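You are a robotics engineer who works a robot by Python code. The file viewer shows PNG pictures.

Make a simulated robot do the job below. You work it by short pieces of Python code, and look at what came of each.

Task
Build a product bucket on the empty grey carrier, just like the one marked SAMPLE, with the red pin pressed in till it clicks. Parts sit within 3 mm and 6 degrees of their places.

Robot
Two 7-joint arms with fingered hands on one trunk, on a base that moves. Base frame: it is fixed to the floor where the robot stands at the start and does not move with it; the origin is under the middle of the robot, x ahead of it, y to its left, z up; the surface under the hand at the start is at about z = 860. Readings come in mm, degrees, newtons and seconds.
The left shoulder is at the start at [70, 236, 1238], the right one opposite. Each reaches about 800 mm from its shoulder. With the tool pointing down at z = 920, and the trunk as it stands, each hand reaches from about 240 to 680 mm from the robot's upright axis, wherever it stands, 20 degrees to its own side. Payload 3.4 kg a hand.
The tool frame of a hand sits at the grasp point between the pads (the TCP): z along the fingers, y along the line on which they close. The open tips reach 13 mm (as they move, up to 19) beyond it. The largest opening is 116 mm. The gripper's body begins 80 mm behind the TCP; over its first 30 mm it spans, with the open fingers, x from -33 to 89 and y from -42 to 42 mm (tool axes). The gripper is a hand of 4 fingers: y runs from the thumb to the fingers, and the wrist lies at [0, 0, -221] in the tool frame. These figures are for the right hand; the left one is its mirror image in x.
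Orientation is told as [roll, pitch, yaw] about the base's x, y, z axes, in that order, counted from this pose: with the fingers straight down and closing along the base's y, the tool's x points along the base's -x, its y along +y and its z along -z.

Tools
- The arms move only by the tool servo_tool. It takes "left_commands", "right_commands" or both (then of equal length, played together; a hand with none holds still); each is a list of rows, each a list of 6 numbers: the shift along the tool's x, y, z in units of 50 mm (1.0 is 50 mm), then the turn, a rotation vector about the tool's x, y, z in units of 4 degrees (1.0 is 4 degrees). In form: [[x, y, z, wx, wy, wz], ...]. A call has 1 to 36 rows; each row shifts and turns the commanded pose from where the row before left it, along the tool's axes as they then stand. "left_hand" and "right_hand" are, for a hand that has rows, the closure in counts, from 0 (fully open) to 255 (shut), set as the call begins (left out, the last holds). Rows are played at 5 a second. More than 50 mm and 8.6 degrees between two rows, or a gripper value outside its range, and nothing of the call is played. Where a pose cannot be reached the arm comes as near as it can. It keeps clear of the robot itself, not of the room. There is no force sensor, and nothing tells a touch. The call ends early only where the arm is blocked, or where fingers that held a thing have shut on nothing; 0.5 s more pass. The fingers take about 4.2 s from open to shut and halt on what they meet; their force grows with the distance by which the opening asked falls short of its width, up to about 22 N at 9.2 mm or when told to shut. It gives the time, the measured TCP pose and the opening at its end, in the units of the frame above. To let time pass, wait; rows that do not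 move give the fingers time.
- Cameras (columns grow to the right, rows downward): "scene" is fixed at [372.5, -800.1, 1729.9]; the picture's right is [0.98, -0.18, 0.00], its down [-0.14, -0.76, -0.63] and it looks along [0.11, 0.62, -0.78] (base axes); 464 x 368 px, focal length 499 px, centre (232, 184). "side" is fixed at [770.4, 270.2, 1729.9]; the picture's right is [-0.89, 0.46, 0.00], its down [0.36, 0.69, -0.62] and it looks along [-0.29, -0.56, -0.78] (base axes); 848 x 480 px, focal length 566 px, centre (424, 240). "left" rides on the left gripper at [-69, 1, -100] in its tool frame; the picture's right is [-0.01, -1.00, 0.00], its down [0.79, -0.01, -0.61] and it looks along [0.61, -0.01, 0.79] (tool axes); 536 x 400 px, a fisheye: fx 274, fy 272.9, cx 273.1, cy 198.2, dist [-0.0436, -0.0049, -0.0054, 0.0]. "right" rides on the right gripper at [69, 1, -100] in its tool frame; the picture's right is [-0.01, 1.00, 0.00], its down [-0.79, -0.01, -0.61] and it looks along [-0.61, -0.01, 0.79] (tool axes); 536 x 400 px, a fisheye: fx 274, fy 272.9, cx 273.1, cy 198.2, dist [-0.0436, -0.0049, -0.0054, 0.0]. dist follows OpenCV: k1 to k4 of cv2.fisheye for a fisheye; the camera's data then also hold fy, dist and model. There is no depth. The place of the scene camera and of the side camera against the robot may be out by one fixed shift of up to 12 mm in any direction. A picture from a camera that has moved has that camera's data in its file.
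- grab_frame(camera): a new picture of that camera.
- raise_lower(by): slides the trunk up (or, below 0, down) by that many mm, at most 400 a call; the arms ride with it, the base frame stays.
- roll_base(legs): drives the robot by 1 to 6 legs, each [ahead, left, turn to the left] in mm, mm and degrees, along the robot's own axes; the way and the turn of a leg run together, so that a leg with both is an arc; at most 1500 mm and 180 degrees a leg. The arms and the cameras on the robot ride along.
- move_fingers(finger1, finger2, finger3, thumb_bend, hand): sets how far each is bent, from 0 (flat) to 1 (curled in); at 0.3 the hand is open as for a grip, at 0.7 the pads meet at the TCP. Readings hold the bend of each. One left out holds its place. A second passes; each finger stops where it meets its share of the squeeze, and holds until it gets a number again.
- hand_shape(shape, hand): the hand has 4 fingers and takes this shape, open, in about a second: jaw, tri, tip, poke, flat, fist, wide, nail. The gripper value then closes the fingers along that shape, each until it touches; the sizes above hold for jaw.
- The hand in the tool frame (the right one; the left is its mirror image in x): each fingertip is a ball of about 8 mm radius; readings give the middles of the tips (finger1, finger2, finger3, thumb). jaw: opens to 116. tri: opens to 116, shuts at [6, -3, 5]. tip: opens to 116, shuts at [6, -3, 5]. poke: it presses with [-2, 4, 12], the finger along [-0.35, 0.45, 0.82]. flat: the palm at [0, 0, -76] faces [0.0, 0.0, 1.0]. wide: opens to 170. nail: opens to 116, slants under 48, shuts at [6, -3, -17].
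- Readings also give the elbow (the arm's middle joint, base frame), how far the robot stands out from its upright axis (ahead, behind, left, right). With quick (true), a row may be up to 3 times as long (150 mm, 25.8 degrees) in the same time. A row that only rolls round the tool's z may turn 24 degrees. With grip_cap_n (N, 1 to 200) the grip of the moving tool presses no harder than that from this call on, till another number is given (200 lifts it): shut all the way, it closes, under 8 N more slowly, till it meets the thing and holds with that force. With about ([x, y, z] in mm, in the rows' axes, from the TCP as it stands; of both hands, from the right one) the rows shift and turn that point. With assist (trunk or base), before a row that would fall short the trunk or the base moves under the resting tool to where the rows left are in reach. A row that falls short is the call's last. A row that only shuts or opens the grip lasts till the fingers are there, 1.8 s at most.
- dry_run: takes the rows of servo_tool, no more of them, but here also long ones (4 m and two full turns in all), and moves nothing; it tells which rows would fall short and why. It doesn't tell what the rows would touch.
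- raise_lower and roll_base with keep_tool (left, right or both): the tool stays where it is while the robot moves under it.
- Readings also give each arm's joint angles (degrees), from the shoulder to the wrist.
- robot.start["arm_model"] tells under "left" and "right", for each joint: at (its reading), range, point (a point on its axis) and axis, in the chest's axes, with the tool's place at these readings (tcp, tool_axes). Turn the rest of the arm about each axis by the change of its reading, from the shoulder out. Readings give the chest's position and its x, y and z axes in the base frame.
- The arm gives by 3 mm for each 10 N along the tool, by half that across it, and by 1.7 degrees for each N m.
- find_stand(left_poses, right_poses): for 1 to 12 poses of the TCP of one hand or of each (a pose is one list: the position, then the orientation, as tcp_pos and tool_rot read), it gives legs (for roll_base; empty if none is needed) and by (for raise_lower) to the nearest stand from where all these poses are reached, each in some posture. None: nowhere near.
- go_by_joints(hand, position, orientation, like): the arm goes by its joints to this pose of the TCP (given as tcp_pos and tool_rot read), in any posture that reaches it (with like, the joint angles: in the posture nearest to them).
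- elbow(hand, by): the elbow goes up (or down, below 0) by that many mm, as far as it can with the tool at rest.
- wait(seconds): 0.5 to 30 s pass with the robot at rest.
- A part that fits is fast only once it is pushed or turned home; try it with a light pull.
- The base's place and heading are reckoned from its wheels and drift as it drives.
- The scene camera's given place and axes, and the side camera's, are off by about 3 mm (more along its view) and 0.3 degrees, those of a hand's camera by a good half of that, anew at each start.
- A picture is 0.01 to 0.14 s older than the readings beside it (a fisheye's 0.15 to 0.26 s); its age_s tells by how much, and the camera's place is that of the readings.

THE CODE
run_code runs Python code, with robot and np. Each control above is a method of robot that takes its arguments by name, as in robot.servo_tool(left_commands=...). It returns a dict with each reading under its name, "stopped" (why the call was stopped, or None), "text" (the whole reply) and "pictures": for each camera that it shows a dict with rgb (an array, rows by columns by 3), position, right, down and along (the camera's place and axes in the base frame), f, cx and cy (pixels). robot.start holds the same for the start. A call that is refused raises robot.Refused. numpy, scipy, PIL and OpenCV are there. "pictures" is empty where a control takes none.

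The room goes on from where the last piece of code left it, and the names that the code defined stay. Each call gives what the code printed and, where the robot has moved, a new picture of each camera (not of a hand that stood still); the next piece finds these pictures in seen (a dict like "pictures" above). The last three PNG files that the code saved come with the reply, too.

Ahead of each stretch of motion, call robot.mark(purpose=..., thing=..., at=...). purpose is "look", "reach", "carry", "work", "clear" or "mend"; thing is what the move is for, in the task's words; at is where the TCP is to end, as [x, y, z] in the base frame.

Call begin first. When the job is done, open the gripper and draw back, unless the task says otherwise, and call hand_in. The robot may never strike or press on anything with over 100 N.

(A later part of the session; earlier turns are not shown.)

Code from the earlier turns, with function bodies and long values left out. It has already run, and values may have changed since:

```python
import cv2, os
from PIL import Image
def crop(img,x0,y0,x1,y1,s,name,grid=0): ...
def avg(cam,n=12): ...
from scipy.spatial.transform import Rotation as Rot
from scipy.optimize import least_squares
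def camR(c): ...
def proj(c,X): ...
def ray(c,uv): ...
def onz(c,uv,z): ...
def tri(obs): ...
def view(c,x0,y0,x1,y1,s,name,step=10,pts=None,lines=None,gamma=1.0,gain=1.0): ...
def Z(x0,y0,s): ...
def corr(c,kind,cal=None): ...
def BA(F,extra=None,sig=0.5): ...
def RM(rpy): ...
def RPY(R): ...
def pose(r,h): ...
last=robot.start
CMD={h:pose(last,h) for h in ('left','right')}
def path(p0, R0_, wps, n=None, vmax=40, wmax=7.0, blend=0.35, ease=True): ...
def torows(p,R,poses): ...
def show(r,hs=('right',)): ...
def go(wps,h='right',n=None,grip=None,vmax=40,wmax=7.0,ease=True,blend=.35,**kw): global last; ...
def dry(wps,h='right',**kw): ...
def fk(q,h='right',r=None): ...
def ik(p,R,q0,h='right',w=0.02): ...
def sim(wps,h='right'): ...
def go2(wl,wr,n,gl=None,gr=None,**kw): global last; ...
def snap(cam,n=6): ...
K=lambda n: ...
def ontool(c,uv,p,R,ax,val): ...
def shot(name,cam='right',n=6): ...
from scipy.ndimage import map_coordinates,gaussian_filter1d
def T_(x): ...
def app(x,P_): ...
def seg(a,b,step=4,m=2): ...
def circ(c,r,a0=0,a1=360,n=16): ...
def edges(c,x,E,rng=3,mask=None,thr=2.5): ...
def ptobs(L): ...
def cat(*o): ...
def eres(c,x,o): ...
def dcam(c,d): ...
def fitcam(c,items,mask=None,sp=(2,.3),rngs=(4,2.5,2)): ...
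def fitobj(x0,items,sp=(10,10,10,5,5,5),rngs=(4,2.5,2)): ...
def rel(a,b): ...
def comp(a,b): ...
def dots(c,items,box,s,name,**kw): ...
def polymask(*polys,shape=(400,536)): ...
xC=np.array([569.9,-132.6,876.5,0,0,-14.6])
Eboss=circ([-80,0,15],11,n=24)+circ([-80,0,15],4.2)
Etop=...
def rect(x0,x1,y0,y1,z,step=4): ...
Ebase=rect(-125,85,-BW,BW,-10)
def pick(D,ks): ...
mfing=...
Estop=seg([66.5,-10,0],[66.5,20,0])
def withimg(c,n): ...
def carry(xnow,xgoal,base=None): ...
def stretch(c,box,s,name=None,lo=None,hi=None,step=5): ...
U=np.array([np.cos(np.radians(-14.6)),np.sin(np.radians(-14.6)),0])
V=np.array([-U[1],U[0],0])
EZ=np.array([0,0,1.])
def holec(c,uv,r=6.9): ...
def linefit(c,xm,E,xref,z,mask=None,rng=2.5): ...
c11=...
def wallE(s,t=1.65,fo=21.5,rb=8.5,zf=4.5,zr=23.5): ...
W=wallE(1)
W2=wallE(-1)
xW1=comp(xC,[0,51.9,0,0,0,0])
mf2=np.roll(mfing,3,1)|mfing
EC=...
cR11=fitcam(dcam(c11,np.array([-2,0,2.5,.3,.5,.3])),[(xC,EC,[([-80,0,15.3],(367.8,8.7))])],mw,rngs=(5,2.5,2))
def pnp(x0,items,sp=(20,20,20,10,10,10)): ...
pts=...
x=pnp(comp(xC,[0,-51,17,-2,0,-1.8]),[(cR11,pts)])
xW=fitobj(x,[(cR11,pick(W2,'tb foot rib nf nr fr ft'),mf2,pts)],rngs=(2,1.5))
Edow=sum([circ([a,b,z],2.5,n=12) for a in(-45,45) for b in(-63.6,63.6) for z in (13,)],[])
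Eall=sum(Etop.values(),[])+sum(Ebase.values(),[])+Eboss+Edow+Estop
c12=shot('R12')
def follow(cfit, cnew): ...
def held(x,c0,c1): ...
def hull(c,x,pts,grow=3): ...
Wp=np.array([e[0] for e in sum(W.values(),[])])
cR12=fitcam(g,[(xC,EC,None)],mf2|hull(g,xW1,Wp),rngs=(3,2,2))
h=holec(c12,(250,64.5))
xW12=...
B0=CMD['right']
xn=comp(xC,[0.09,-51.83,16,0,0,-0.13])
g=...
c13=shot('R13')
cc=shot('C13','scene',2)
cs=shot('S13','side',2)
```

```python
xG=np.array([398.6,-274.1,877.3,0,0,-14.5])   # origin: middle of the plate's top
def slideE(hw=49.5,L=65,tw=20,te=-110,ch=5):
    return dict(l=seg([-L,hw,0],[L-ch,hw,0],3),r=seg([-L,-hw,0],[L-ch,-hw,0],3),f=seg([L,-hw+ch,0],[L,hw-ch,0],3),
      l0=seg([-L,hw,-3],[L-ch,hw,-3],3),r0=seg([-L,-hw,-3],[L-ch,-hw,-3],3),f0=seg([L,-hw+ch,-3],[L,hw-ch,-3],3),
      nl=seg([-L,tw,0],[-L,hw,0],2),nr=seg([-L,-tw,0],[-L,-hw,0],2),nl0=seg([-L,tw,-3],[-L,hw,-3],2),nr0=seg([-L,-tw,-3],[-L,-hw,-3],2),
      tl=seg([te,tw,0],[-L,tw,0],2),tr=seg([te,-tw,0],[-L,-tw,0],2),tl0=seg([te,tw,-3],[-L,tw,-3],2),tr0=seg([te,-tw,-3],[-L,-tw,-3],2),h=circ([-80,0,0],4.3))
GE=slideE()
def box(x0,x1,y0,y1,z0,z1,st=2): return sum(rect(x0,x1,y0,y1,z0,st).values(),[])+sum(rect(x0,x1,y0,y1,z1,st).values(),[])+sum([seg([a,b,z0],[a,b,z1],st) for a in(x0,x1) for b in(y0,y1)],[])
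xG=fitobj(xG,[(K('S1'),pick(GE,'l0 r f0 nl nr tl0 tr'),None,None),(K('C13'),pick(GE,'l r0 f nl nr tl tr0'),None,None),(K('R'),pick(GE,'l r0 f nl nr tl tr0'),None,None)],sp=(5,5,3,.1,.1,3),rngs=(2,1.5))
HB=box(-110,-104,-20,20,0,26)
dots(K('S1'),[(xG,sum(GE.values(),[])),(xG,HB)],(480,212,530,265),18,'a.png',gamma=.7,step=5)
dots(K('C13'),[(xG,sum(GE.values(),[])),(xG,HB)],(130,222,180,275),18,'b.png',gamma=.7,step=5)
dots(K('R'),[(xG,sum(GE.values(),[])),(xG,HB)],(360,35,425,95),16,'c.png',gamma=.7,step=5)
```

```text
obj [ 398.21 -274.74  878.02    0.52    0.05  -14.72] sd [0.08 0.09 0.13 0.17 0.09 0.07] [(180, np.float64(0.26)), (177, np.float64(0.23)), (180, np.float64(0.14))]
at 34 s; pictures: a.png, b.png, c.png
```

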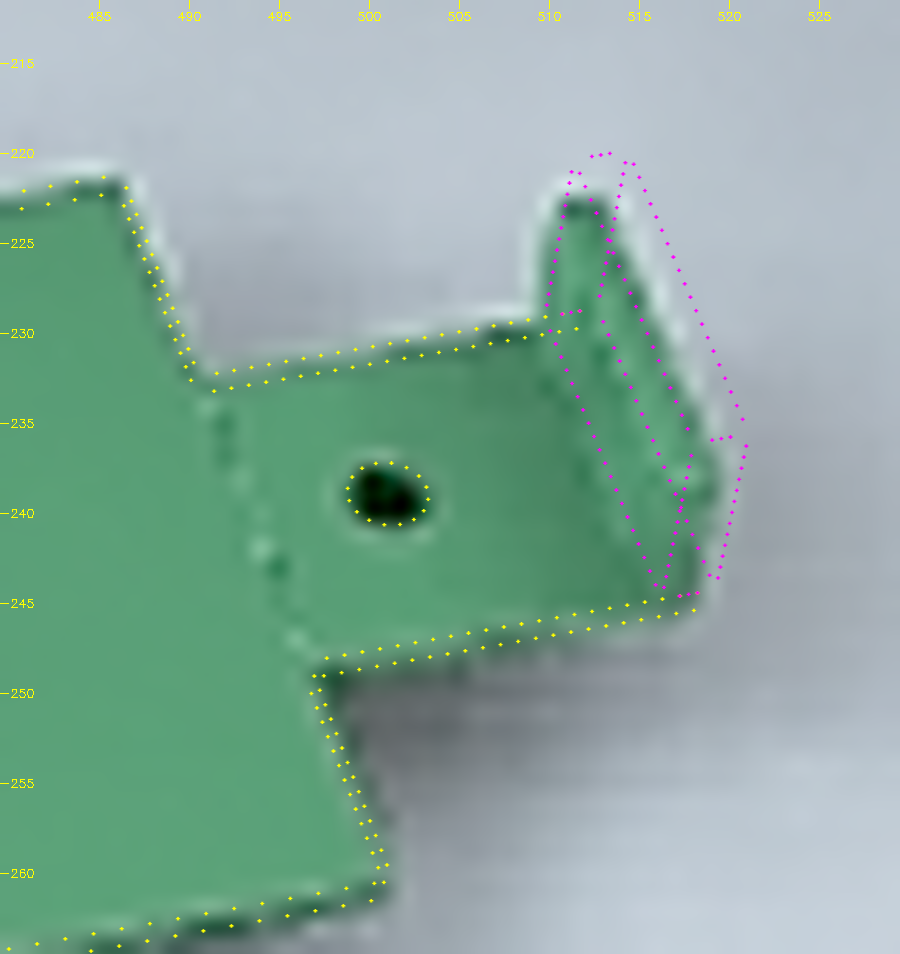

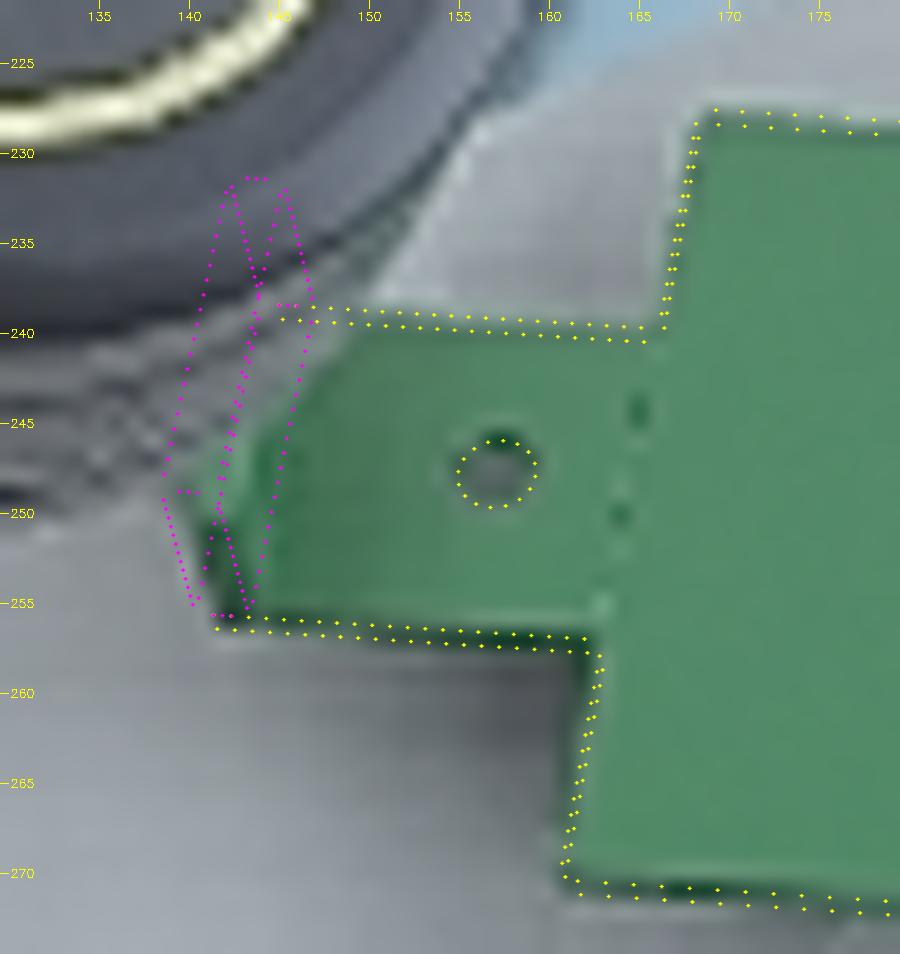

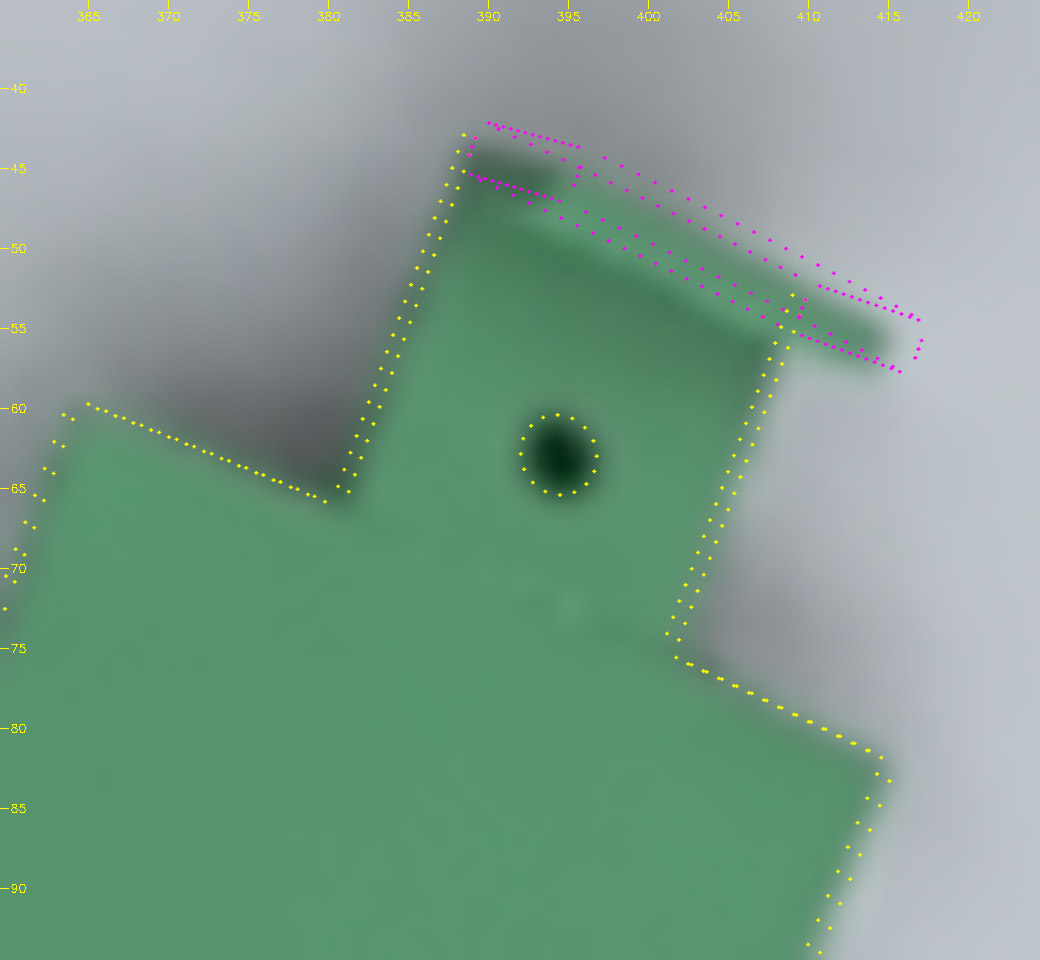

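```python
xG=np.array([398.2,-274.7,877.8,0,0,-14.7])
pH=app(xG,[[-106,0,10.5+4.3]])[0]; print(pH)
p,R=CMD['right']
wp=[(np.r_[p[:2],968],[0,0,-11.8]),(pH+[12,3,62],[0,0,72]),(pH+[0,0,34],[0,0,75.3]),(pH,[0,0,75.3]),(pH+[-10,0,45],[0,0,75.3]),(app(xC,[[-260,0,60]])[0],[0,0,75.3]),(app(xC,[[-240,0,33]])[0],[0,0,75.3]),(app(xC,[[-106,0,33]])[0],[0,0,75.3])]
r=dry(wp)
view(K('L8'),278,100,305,170,14,'a.png',step=5,gamma=.6)
view(K('R9'),0,95,110,185,10,'b.png',step=5,gamma=.6)
stretch(K('R13'),(410,50,500,170),9,'c.png',lo=0,hi=110)
```

```text
[ 295.67 -247.8   892.6 ]
right hand would fall short: row 5 (row 5: joint 4 at its end (1 is at the shoulder); short by 8.0 mm and 0.0 degrees; another posture of the arm reaches the last pose; with assist the robot looks for a place from which the rows are in reach)
right fingertips at the last pose, as now bent (base frame): [[455.0, -122.0, 904.0], [466.0, -86.0, 904.0], [478.0, -89.0, 904.0], [467.0, -125.0, 904.0]]
at 34 s; pictures: scene, side, a.png, b.png, c.png
```

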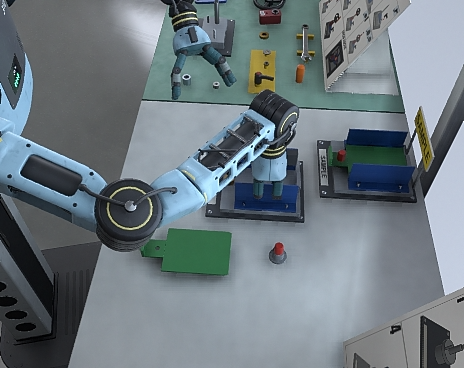

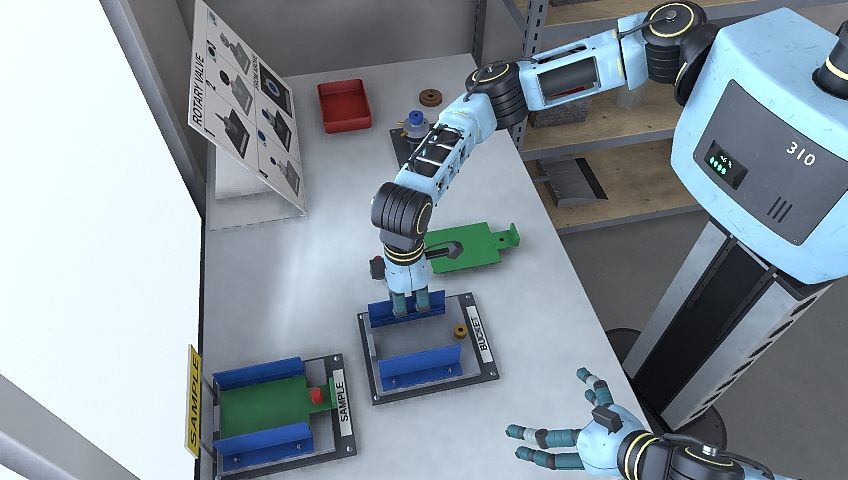

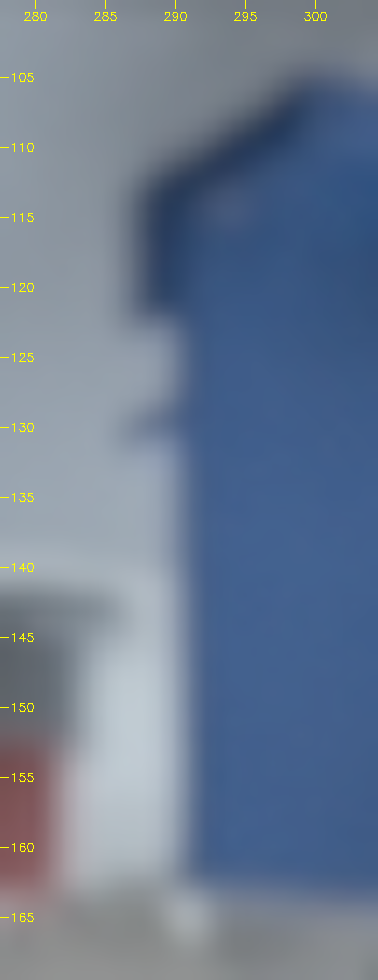

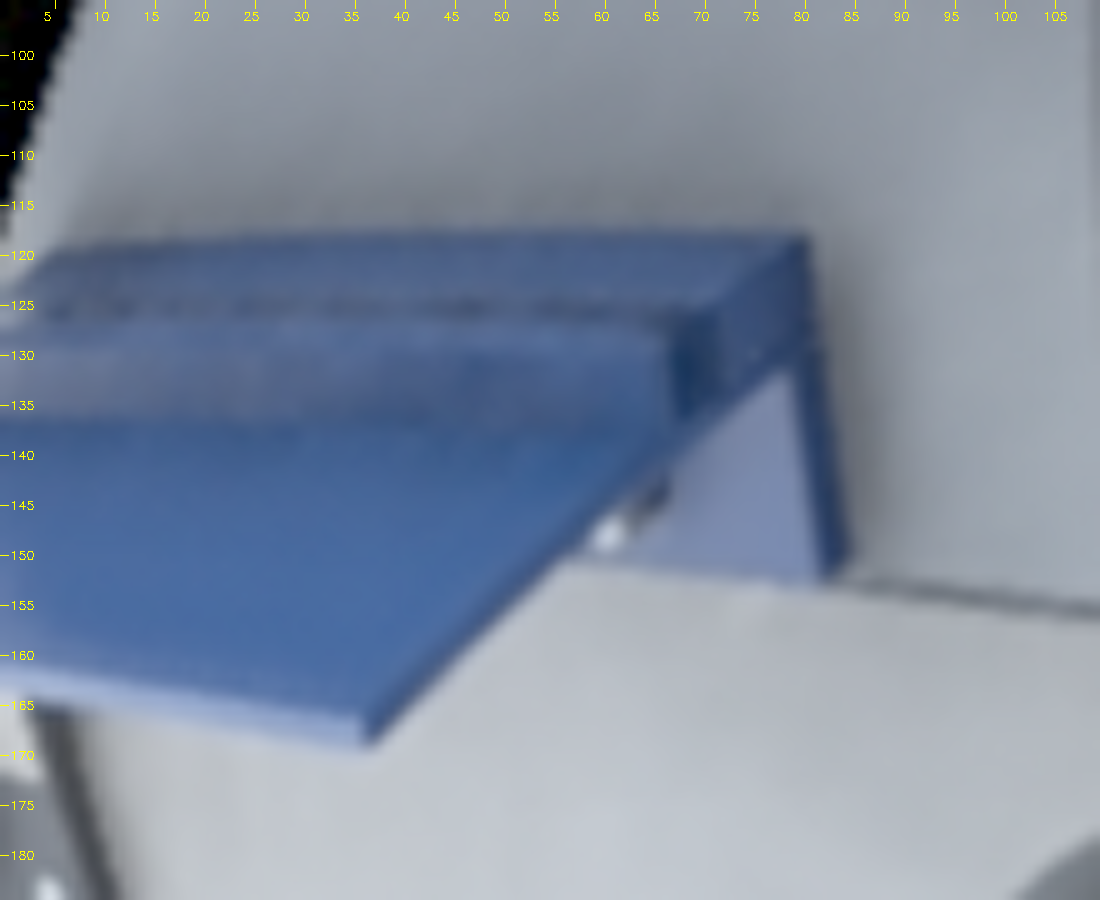

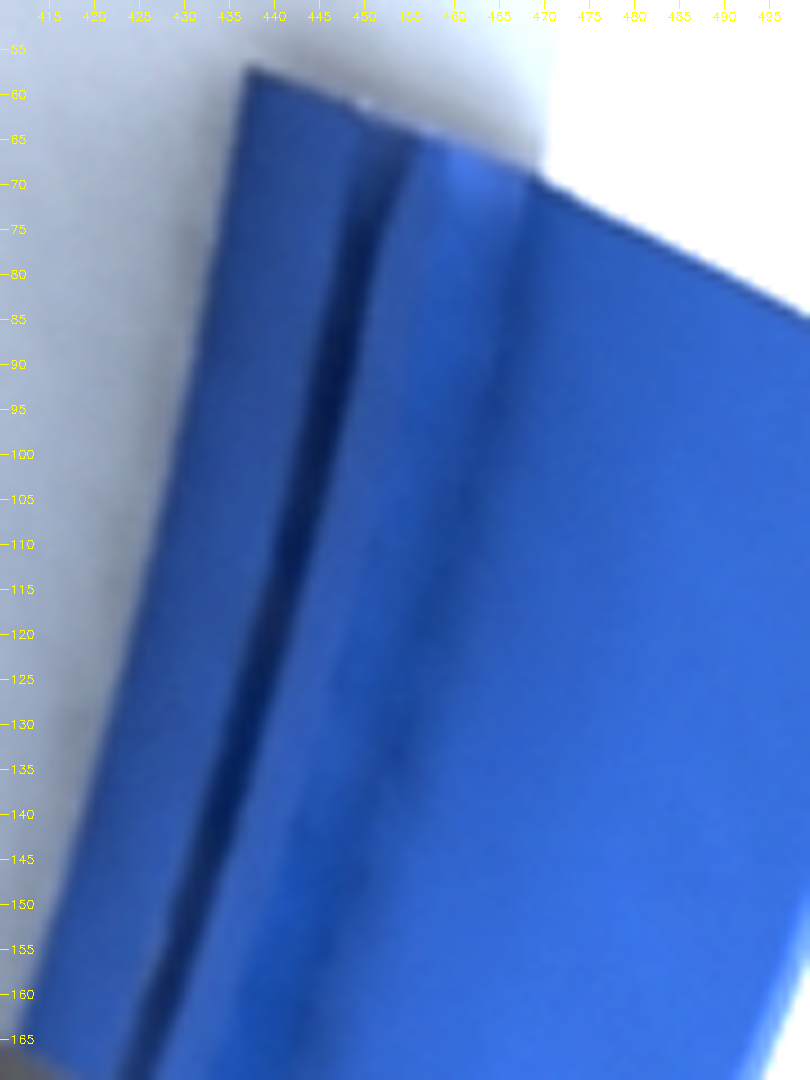

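```python
p,R=CMD['right']
robot.mark(purpose='clear',thing='second blue side wall',at=[555.7,-184.7,982])
go([(np.r_[p[:2],922],R)],n=3,grip=190,ease=False)
z0=last['right_tcp_pos'][2]
last=robot.raise_lower(by=60,keep_tool='left')
CMD['right']=(CMD['right'][0]+[0,0,60],CMD['right'][1]); show(last,('left','right'))
```

```text
t 36.2 stopped None chest [3.8, 0.8, 1238.6] base [-0.2, -1.6, -0.1]
right [556.3, -185.2, 920.8] [2.3, 0.3, -12.0] w 31.6 | cmd [ 555.66 -184.71  922.  ] [  2.36  -0.11 -11.83] | q [62.8, 31.7, -64.4, 75.0, 66.7, -91.8, -40.7] elbow [297.6, -357.9, 1140.5]
   tips [[19.0, 22.5, 3.7], [-18.7, 22.5, 3.9], [-19.3, -23.0, 3.5], [18.7, -23.0, 4.6]] [0.6, 0.6, 0.6, 0.59]
t 37.7 stopped None chest [4.4, 0.3, 1296.5] base [-0.2, -1.6, -0.1]
left [470.7, 98.1, 976.4] [0.0, 50.1, 100.0] w 115.8 | cmd [471.99  96.05 978.58] [  0.  50. 100.] | q [53.0, 57.4, -76.2, 101.7, -70.0, 40.7, 30.3] elbow [206.2, 450.6, 1199.4]
   tips [[-18.9, 65.5, 5.0], [19.0, 65.8, 5.2], [18.4, -65.8, 4.6], [-19.1, -65.7, 5.1]] [0.3, 0.3, 0.3, 0.3]
right [557.0, -185.7, 981.0] [2.3, 0.3, -12.0] w 31.6 | cmd [ 555.66 -184.71  982.  ] [  2.36  -0.11 -11.83] | q [63.2, 31.8, -64.9, 75.0, 67.1, -91.6, -40.6] elbow [293.1, -358.3, 1200.8]
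   tips [[19.0, 22.5, 3.7], [-18.7, 22.5, 3.9], [-19.3, -23.0, 3.5], [18.7, -23.0, 4.6]] [0.6, 0.6, 0.6, 0.59]
at 38 s; pictures: scene, right, side
```

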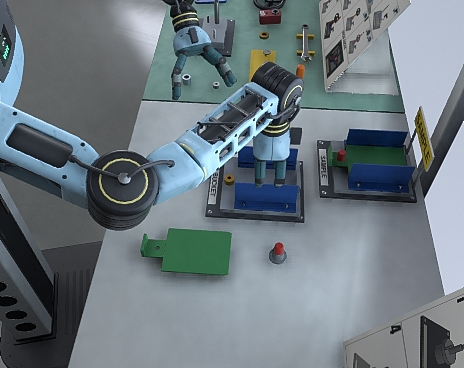

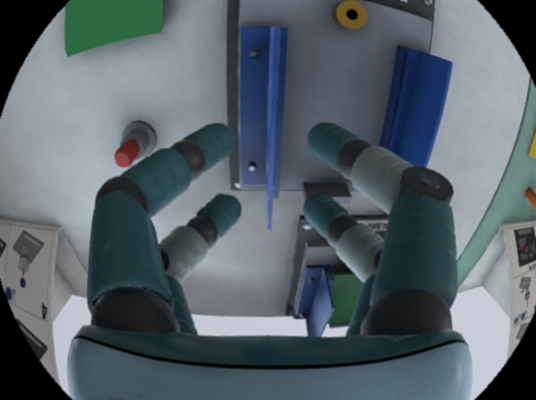

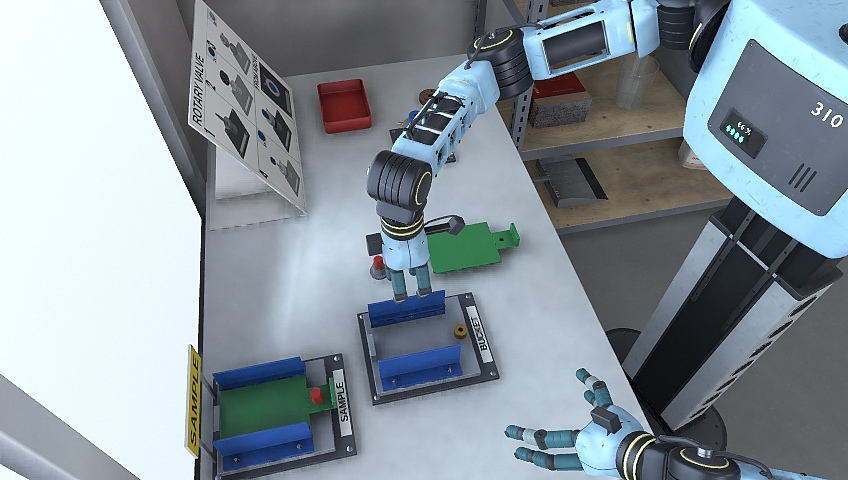

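```python
c14=shot('R14')
wp=[([470,-206,972],[1,0,17]),(pH+[8,2,45],[0,0,73]),(pH+[0,0,27],[0,0,75.3])]
r=dry(wp+[(pH,[0,0,75.3])])
if 'every row' in r['text']:
    robot.mark(purpose='reach',thing='green floor slide',at=pH.round(1).tolist())
    go(wp,vmax=32,wmax=8,blend=.45)
    c15=shot('R15'); cl15=shot('L15','left'); cs15=shot('S15','side',2); cc15=shot('C15','scene',2)
    dots(c15,[(xG,sum(GE.values(),[])),(xG,box(-108,-104,-20,20,0,20))],(0,20,380,280),3,'a.png',step=20)
    view(c15,200,90,340,240,7,'b.png',gamma=.7)
```

```text
every row is in reach
right fingertips at the last pose, as now bent (base frame): [[269.0, -261.0, 888.0], [279.0, -224.0, 888.0], [323.0, -236.0, 888.0], [314.0, -272.0, 888.0]]
t 41.0 stopped None chest [2.8, 1.3, 1298.7] base [-0.2, -1.6, -0.1]
right [296.1, -247.9, 920.2] [-0.1, 0.1, 75.4] w 31.6 | cmd [ 295.67 -247.8   919.6 ] [ 0.   0.  75.3] | q [41.8, 75.8, -76.3, 135.7, 57.4, -75.4, -102.8] elbow [137.5, -493.9, 1229.8]
   tips [[19.0, 22.5, 3.7], [-18.7, 22.5, 3.9], [-19.3, -23.0, 3.5], [18.7, -23.0, 4.6]] [0.6, 0.6, 0.6, 0.59]
at 41 s; pictures: scene, right, side, a.png, b.png
```

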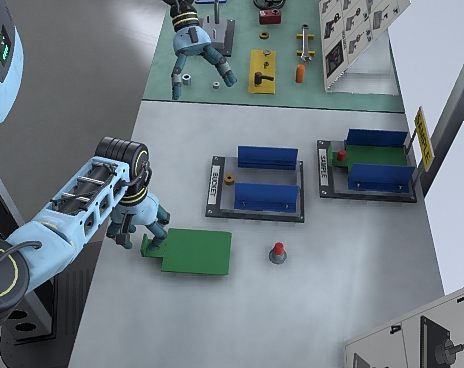

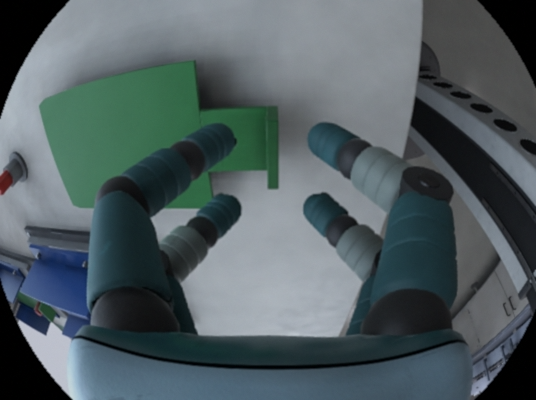

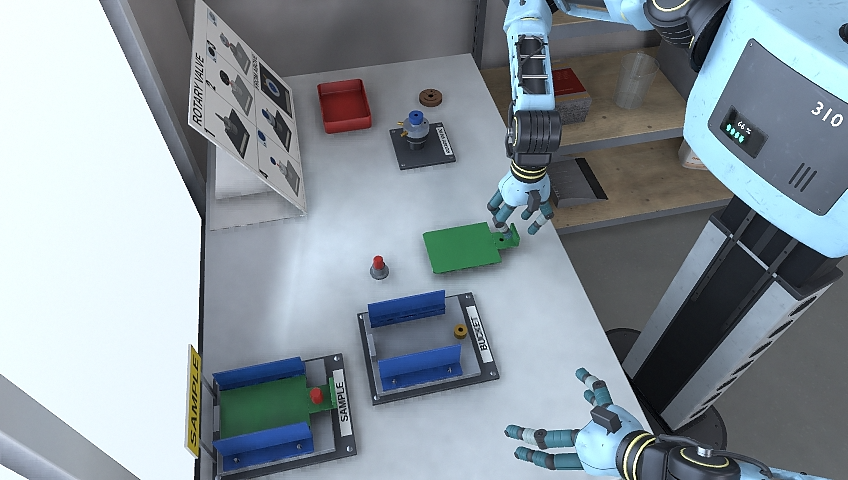

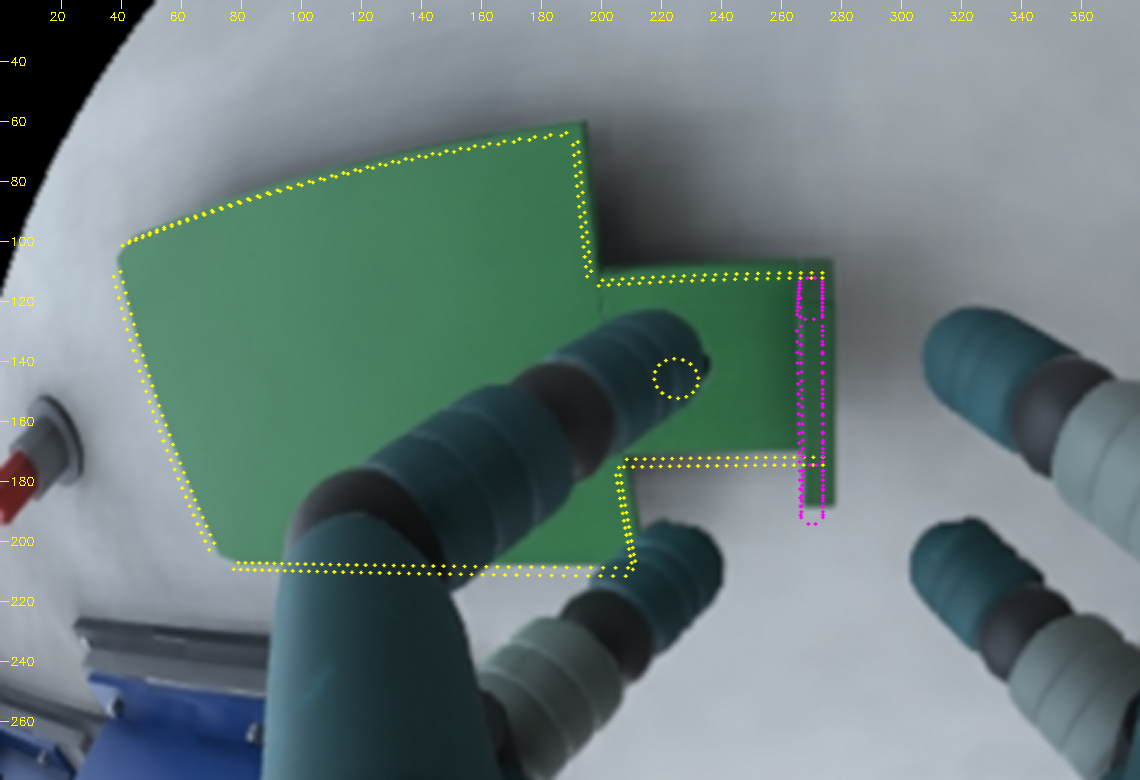

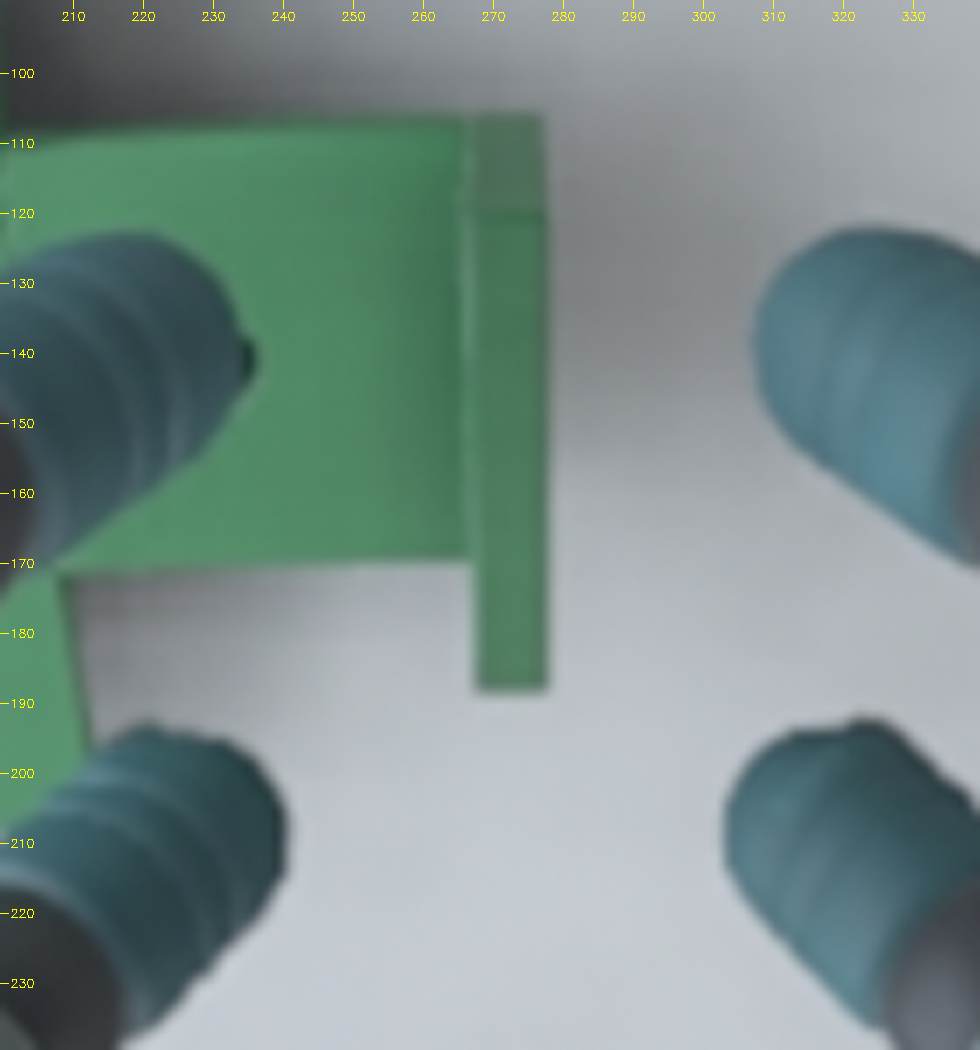

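```python
mopen=polymask([(85,330),(92,195),(110,172),(160,142),(210,118),(232,124),(238,145),(215,170),(155,220),(160,240),(215,188),(245,198),(245,220),(200,290),(200,330)])
GE=slideE(te=-108)
x=pnp(xG,[(c15,[([-65,-49.5,-3],(195,59.7)),([-65,20,0],(207.5,171)),([-108,-20,-3],(277,106)),([60,-49.5,-1],(41,100)),([65,44.5,0],(72,203.5))])],sp=(20,20,2,.2,.2,2))
xG15=fitobj(x,[(c15,pick(GE,'l r0 f nl0 nr0 tl tr0'),mopen,None)],sp=(5,5,3,.3,.3,3),rngs=(2.5,2))
t,Rg=T_(xG15)
for n,uv,ax,val in [('near top l',(266.7,120),1,-20),('near top r',(277.6,120),1,-20),('far top l',(267.4,188.5),1,20),('far top r',(278,188.5),1,20),('near bot',(277,105.8),1,-20),('far tab',(260,169.6),2,0)]:
    print(n,ontool(c15,uv,t,Rg,ax,val))
# fingertip balls from their outlines
def ball(c,uv,r,a0,a1):
    im=c['rgb'].astype(float);pts=[]
    for a in np.radians(np.arange(a0,a1,6)):
        d=np.array([np.cos(a),np.sin(a)]);s=np.arange(r-4,r+4,.1);Q=np.array(uv)+s[:,None]*d
        v=np.stack([map_coordinates(im[...,k],[Q[:,1],Q[:,0]],order=3) for k in range(3)],-1)
        pts.append(Q[np.linalg.norm(gaussian_filter1d(v,5,axis=0,order=1),axis=1).argmax()])
    pts=np.array(pts);return least_squares(lambda x:np.linalg.norm(pts-x[:2],axis=1)-x[2],np.r_[uv,r],loss='soft_l1',f_scale=.3).x
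b1=ball(c15,(325,139.5),18,140,290);b2=ball(c15,(318,208.5),15,140,240);b3=ball(c15,(226,209),15,-70,40);b4=ball(c15,(216.5,140.5),18,-120,-20)
print(b1,b2,b3,b4)
for b,y in ((b1,22.7),(b2,22.7),(b3,-22.9),(b4,-22.9)):
    pass
for ba,bb in ((b1,b4),(b2,b3)):
    da,db=ray(c15,ba[:2]),ray(c15,bb[:2]); s=45.6/np.linalg.norm(da-db); m=c15['position']+s*(da+db)/2
    print('pair mid in slide frame',Rg.T@(m-t),'dist',s,'r',s*ba[2]/274, 'in tool from cam',CMD['right'][1].T@(m-c15['position']))
    for zz in (102,104,106): 
        d=CMD['right'][1].T@(da+db); print('   dz',zz,d*zz/d[2], Rg.T@(c15['position']+CMD['right'][1]@(d*zz/d[2])-t))
dots(c15,[(xG15,sum(GE.values(),[])),(xG15,box(-108,-103,-20,20,0,20))],(20,40,300,220),5,'a.png',step=20)
```

```text
pnp res [-0.2 -0.2  0.2  0.7 -0.1 -0.2  0.3 -0.2  0.  -0.1]
obj [ 396.89 -275.59  876.07   -0.02    0.13  -14.09] sd [0.15 0.06 0.19 0.17 0.09 0.07] [(135, np.float64(0.14))]
near top l [-103.96  -20.     19.5 ]
near top r [-109.1   -20.     19.69]
far top l [-103.29   20.     19.38]
far top r [-109.08   20.     19.47]
near bot [-109.02  -20.     -2.66]
far tab [-98.42  19.61   0.  ]
[324.44 139.41  17.57] [318.41 208.59  15.78] [224.95 209.5   15.91] [216.35 140.89  18.34]
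pair mid in slide frame [-105.89  -18.15   37.6 ] dist 116.793708309669 r 7.48860506280951 in tool from cam [-48.37  -1.48 103.82]
   dz 102 [-47.52  -1.45 102.  ] [-105.93  -19.     39.42]
   dz 104 [-48.45  -1.48 104.  ] [-105.89  -18.07   37.42]
   dz 106 [-49.38  -1.51 106.  ] [-105.85  -17.14   35.42]
pair mid in slide frame [-105.83   17.9    39.67] dist 134.17727121407125 r 7.725294399788193 in tool from cam [-84.42  -1.16 101.76]
   dz 102 [-84.61  -1.16 102.  ] [-105.82   18.09   39.43]
   dz 104 [-86.27  -1.19 104.  ] [-105.78   19.75   37.43]
   dz 106 [-87.93  -1.21 106.  ] [-105.73   21.41   35.43]
at 41 s; pictures: a.png
```

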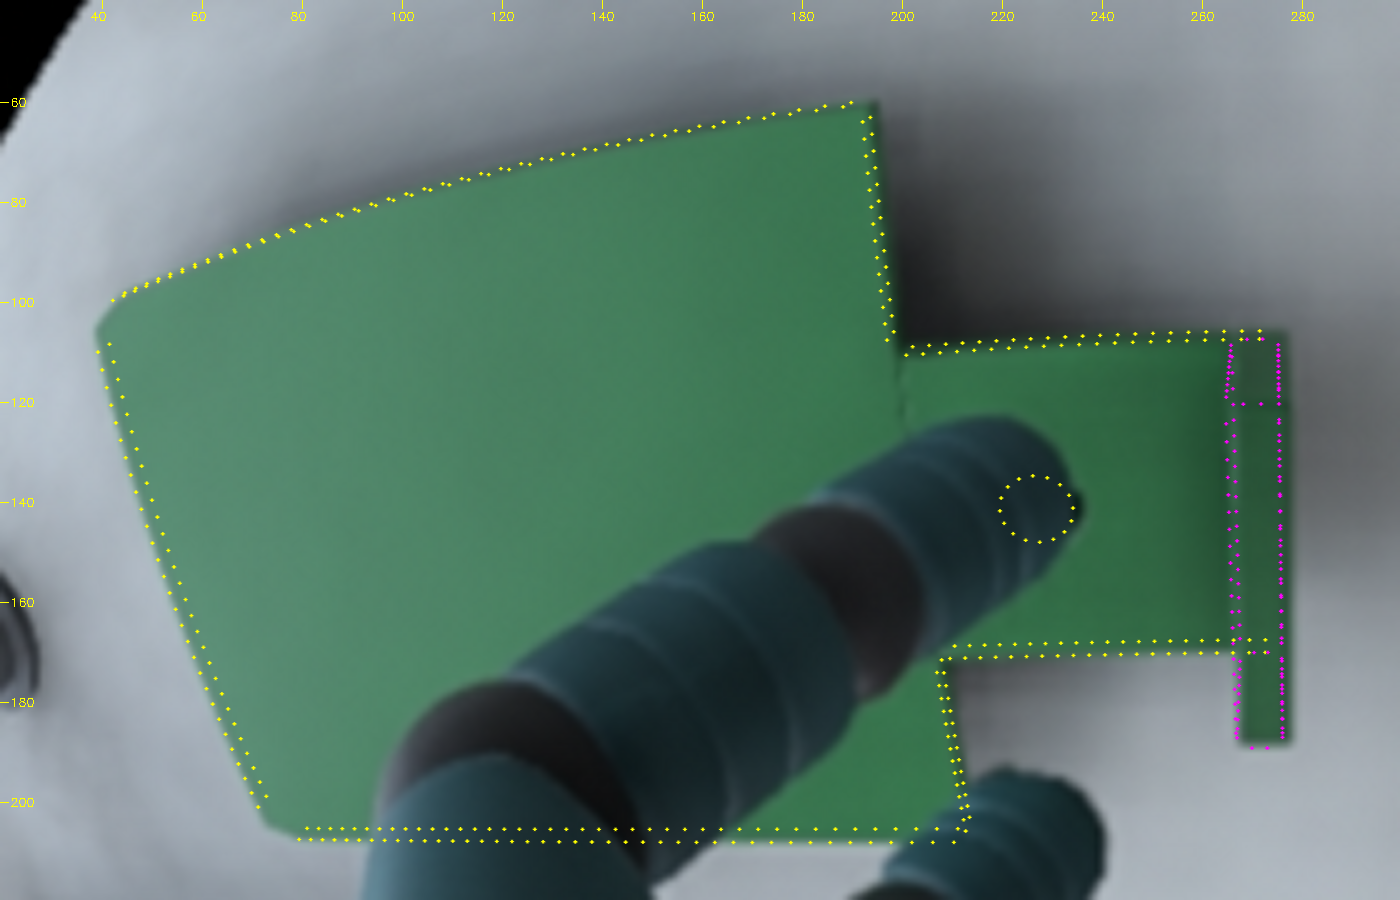

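```python
p,R=CMD['right']; pg=p-1.0*V-0.5*U-26.5*EZ
go([(pg,[0,0,75.4])],n=4,grip=207)
go([(pg,[0,0,75.4])],n=1,grip=255)
c16=shot('R16')
view(c16,200,90,340,250,6,'a.png',gamma=.7)
if last['right_grip_width']>0.8:
    robot.mark(purpose='carry',thing='green floor slide',at=app(xC,[[-106,0,33]])[0].round(1).tolist())
    go([(pg+32*EZ,[0,0,75.4])],n=6)
    c17=shot('R17'); cl17=shot('L17','left'); cs17=shot('S17','side',2); cc17=shot('C17','scene',2)
    view(c17,200,90,340,250,6,'b.png',gamma=.7)
    view(cl17,110,110,300,200,7,'c.png')
```

```text
t 42.5 stopped None chest [2.8, 1.4, 1298.7] base [-0.2, -1.6, -0.1]
right [296.3, -249.9, 892.3] [0.0, 0.2, 75.3] w 21.8 | cmd [ 294.93 -248.64  893.1 ] [ 0.   0.  75.4] | q [39.4, 73.6, -78.1, 131.9, 53.9, -72.8, -102.9] elbow [141.6, -490.0, 1221.1]
   tips [[18.9, 18.9, 5.1], [-18.5, 19.2, 4.9], [-19.1, -19.0, 6.1], [19.5, -19.4, 4.5]] [0.63, 0.62, 0.62, 0.63]
t 44.1 stopped None chest [2.9, 1.5, 1298.7] base [-0.2, -1.6, -0.1]
right [296.3, -249.7, 892.0] [-0.1, 0.0, 75.5] w 3.3 | cmd [ 294.93 -248.64  893.1 ] [ 0.   0.  75.4] | q [39.4, 73.5, -78.1, 131.9, 53.9, -72.7, -102.9] elbow [141.6, -490.0, 1221.1]
   tips [[18.9, 8.8, 4.0], [-19.0, 8.2, 3.5], [-19.5, -7.2, 3.4], [19.3, -7.6, 4.6]] [0.7, 0.7, 0.7, 0.69]
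t 45.7 stopped None chest [2.9, 1.3, 1298.7] base [-0.2, -1.6, -0.1]
right [295.4, -248.6, 923.7] [0.0, 0.0, 75.6] w 3.3 | cmd [ 294.93 -248.64  925.1 ] [ 0.   0.  75.4] | q [41.8, 76.2, -75.4, 136.2, 58.4, -76.1, -103.0] elbow [137.1, -494.3, 1233.9]
   tips [[18.9, 8.8, 4.0], [-19.0, 8.2, 3.5], [-19.5, -7.2, 3.4], [19.3, -7.6, 4.6]] [0.7, 0.7, 0.7, 0.69]
at 46 s; pictures: scene, right, side, a.png, b.png, c.png
```

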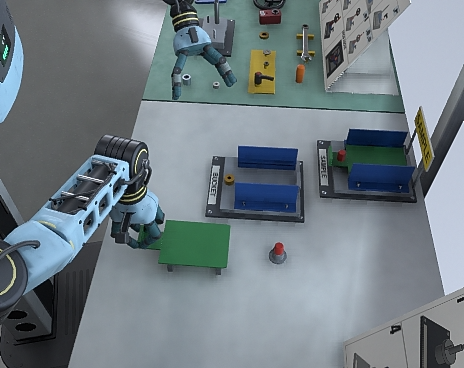

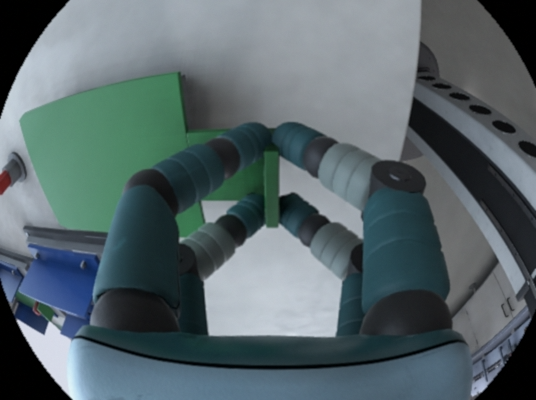

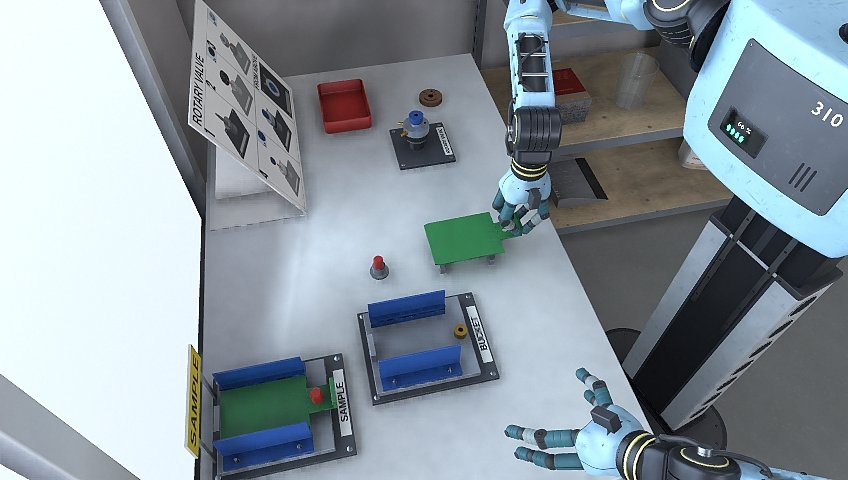

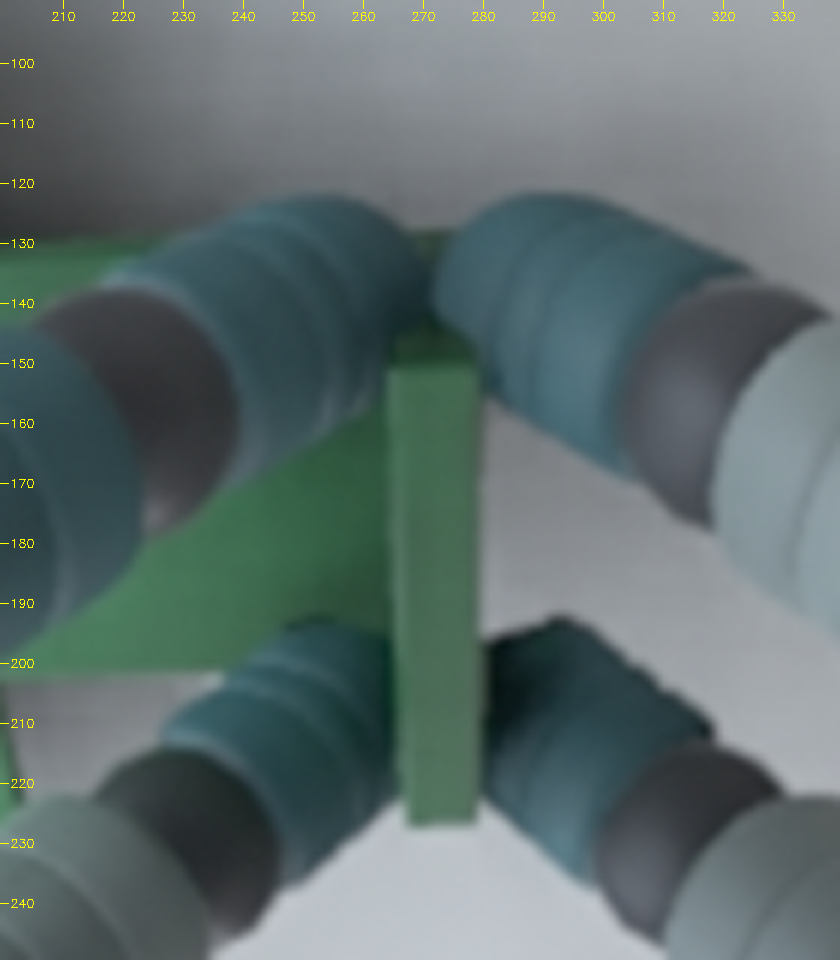

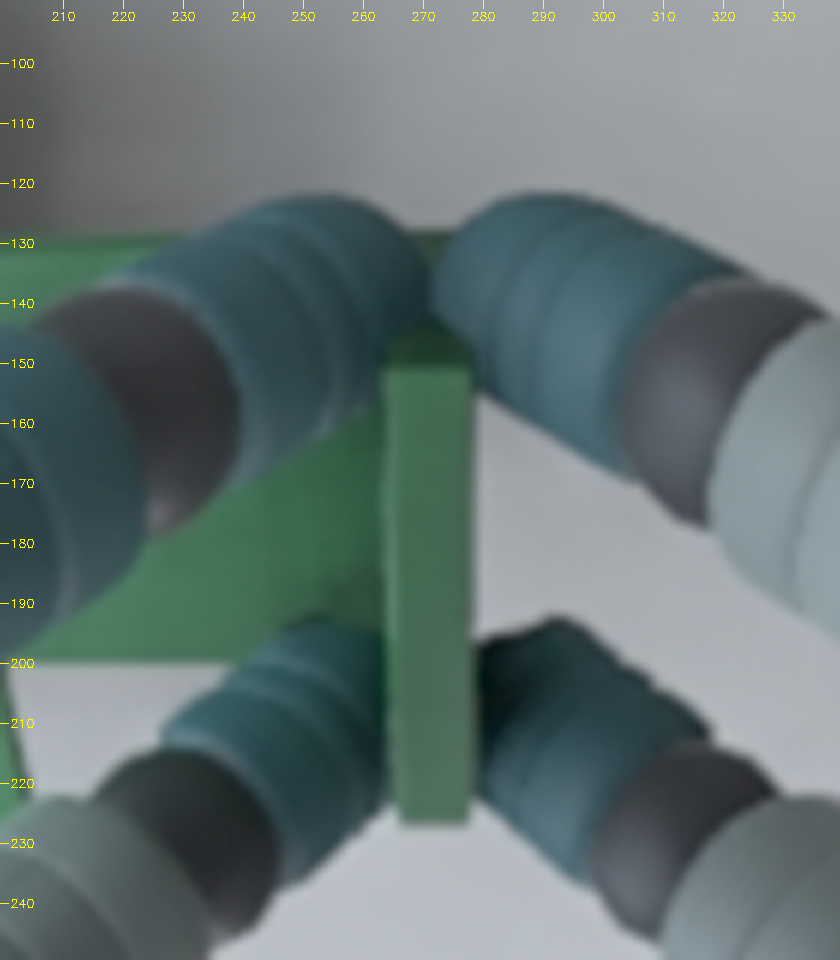

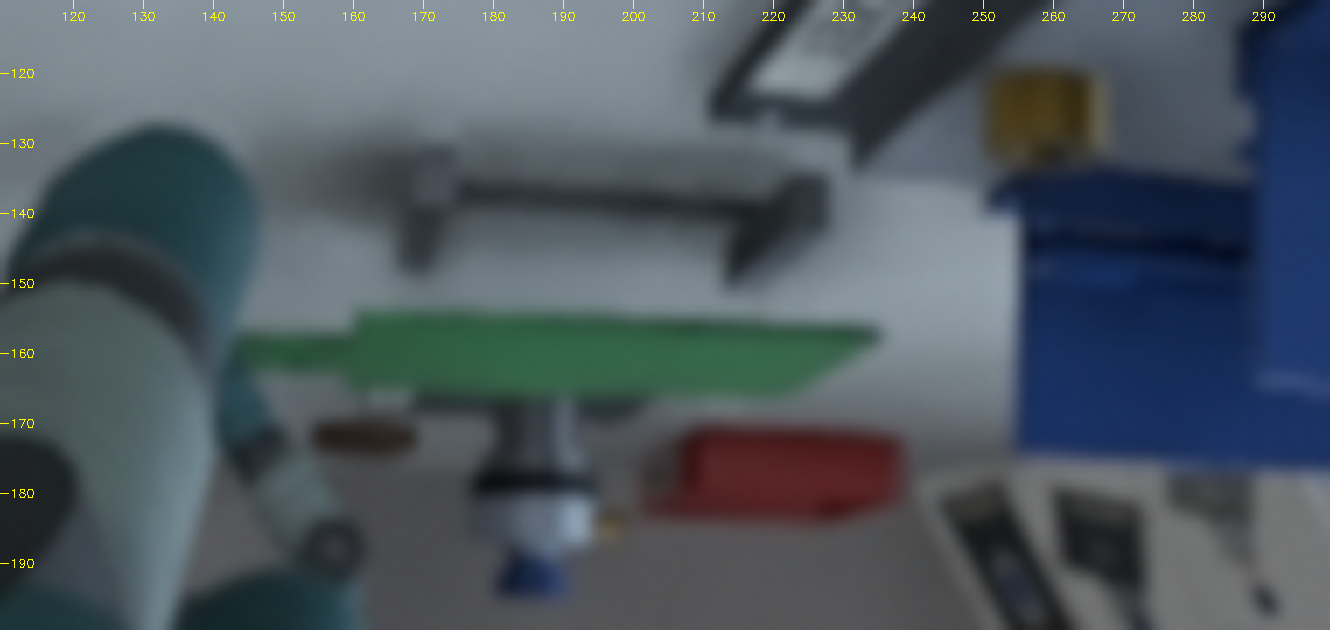

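```python
GE=slideE(te=-104,tw=19.8)
mfg=cv2.dilate(mfing.astype(np.uint8),np.ones((3,3)))>0
g16=follow(c15,c16)
xG16=fitobj(xG15,[(g16,pick(GE,'l r0 f nl0 nr0 tl tr0'),mfg,None)],sp=(3,3,1,1,1,3),rngs=(4,2.5,2))
g17=follow(c15,c17); x=held(xG16,g16,g17); x[4]+=2.2;x[2]-=4
xG17=fitobj(x,[(g17,pick(GE,'l r0 f nl0 nr0 tl tr0'),mfg,None)],sp=(3,3,3,1,3,3),rngs=(4,2.5,2))
x=fitobj(xG17+[1.3,.9,1.7,0,0,-.6],[(cs17,pick(GE,'l0 r f0 nl tl0'),None,None),(cc17,pick(GE,'l r0 f nr'),None,None)],sp=(5,5,5,2,3,3),rngs=(2.5,1.5))
dots(g17,[(xG17,sum(GE.values(),[]))],(0,50,300,250),4,'a.png',step=20)
# groove heights
g=follow(cR12,c13); g['position']=g['position']+[0,0,3.5]
cR13=fitcam(g,[(xC,EC,None)],mf2|hull(g,xW1,Wp),rngs=(3,2,2))
xw=fitobj(comp(xC,[0,51.3,0,0,0,0]),[(cR13,pick(W,'rib0 vnb nr'),mf2,None)],sp=(2,2,.01,.01,.01,1),rngs=(3,2,2));print('wall1',rel(xC,xw))
zz=Z(410,50,9)
for n,uv in [('bottom',zz(245,66)),('rail top end',zz(360,112)),('rail top',zz(320,340)),('rib bottom',zz(360,345)),('rib bottom end',zz(425,137)),('rib top end',zz(445,143)),('rail top 2',zz(272,560)),('rib bottom 2',zz(308,565))]:
    print(n,ontool(cR13,uv,*T_(xw),1,-8.5))
print('rib root',ontool(cR13,zz(528,180),*T_(xw),1,-1.5))
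```

```text
obj [ 396.96 -274.26  876.67   -2.77    1.5   -14.19] sd [0.24 0.19 1.06 0.42 0.64 0.13] [(70, np.float64(0.2))]
obj [ 396.08 -275.48  908.23   -0.07    1.75  -14.1 ] sd [0.18 0.06 0.2  0.19 0.09 0.08] [(112, np.float64(0.19))]
obj [ 395.97 -273.49  905.26   -0.01    1.77  -14.68] sd [0.12 0.12 0.16 0.2  0.21 0.13] [(144, np.float64(0.14)), (125, np.float64(0.14))]
cam [-0.39  0.91 -0.63  0.09  0.3   0.07] n 115 med 0.14
obj [583.49 -81.58 876.5    0.     0.   -14.45] sd [0.1  0.16 0.01 0.01 0.01 0.26] [(29, np.float64(0.09))]
wall1 [ 0.29 52.79  0.    0.    0.    0.15]
bottom [-64.63  -8.5    0.04]
rail top end [-64.49  -8.5   13.9 ]
rail top [-48.55  -8.5   14.1 ]
rib bottom [-49.62  -8.5   18.4 ]
rib bottom end [-64.59  -8.5   21.04]
rib top end [-64.74  -8.5   23.12]
rail top 2 [-33.01  -8.5   14.35]
rib bottom 2 [-34.27  -8.5   18.29]
rib root [-64.5   -1.5   23.87]
at 46 s; pictures: a.png
```

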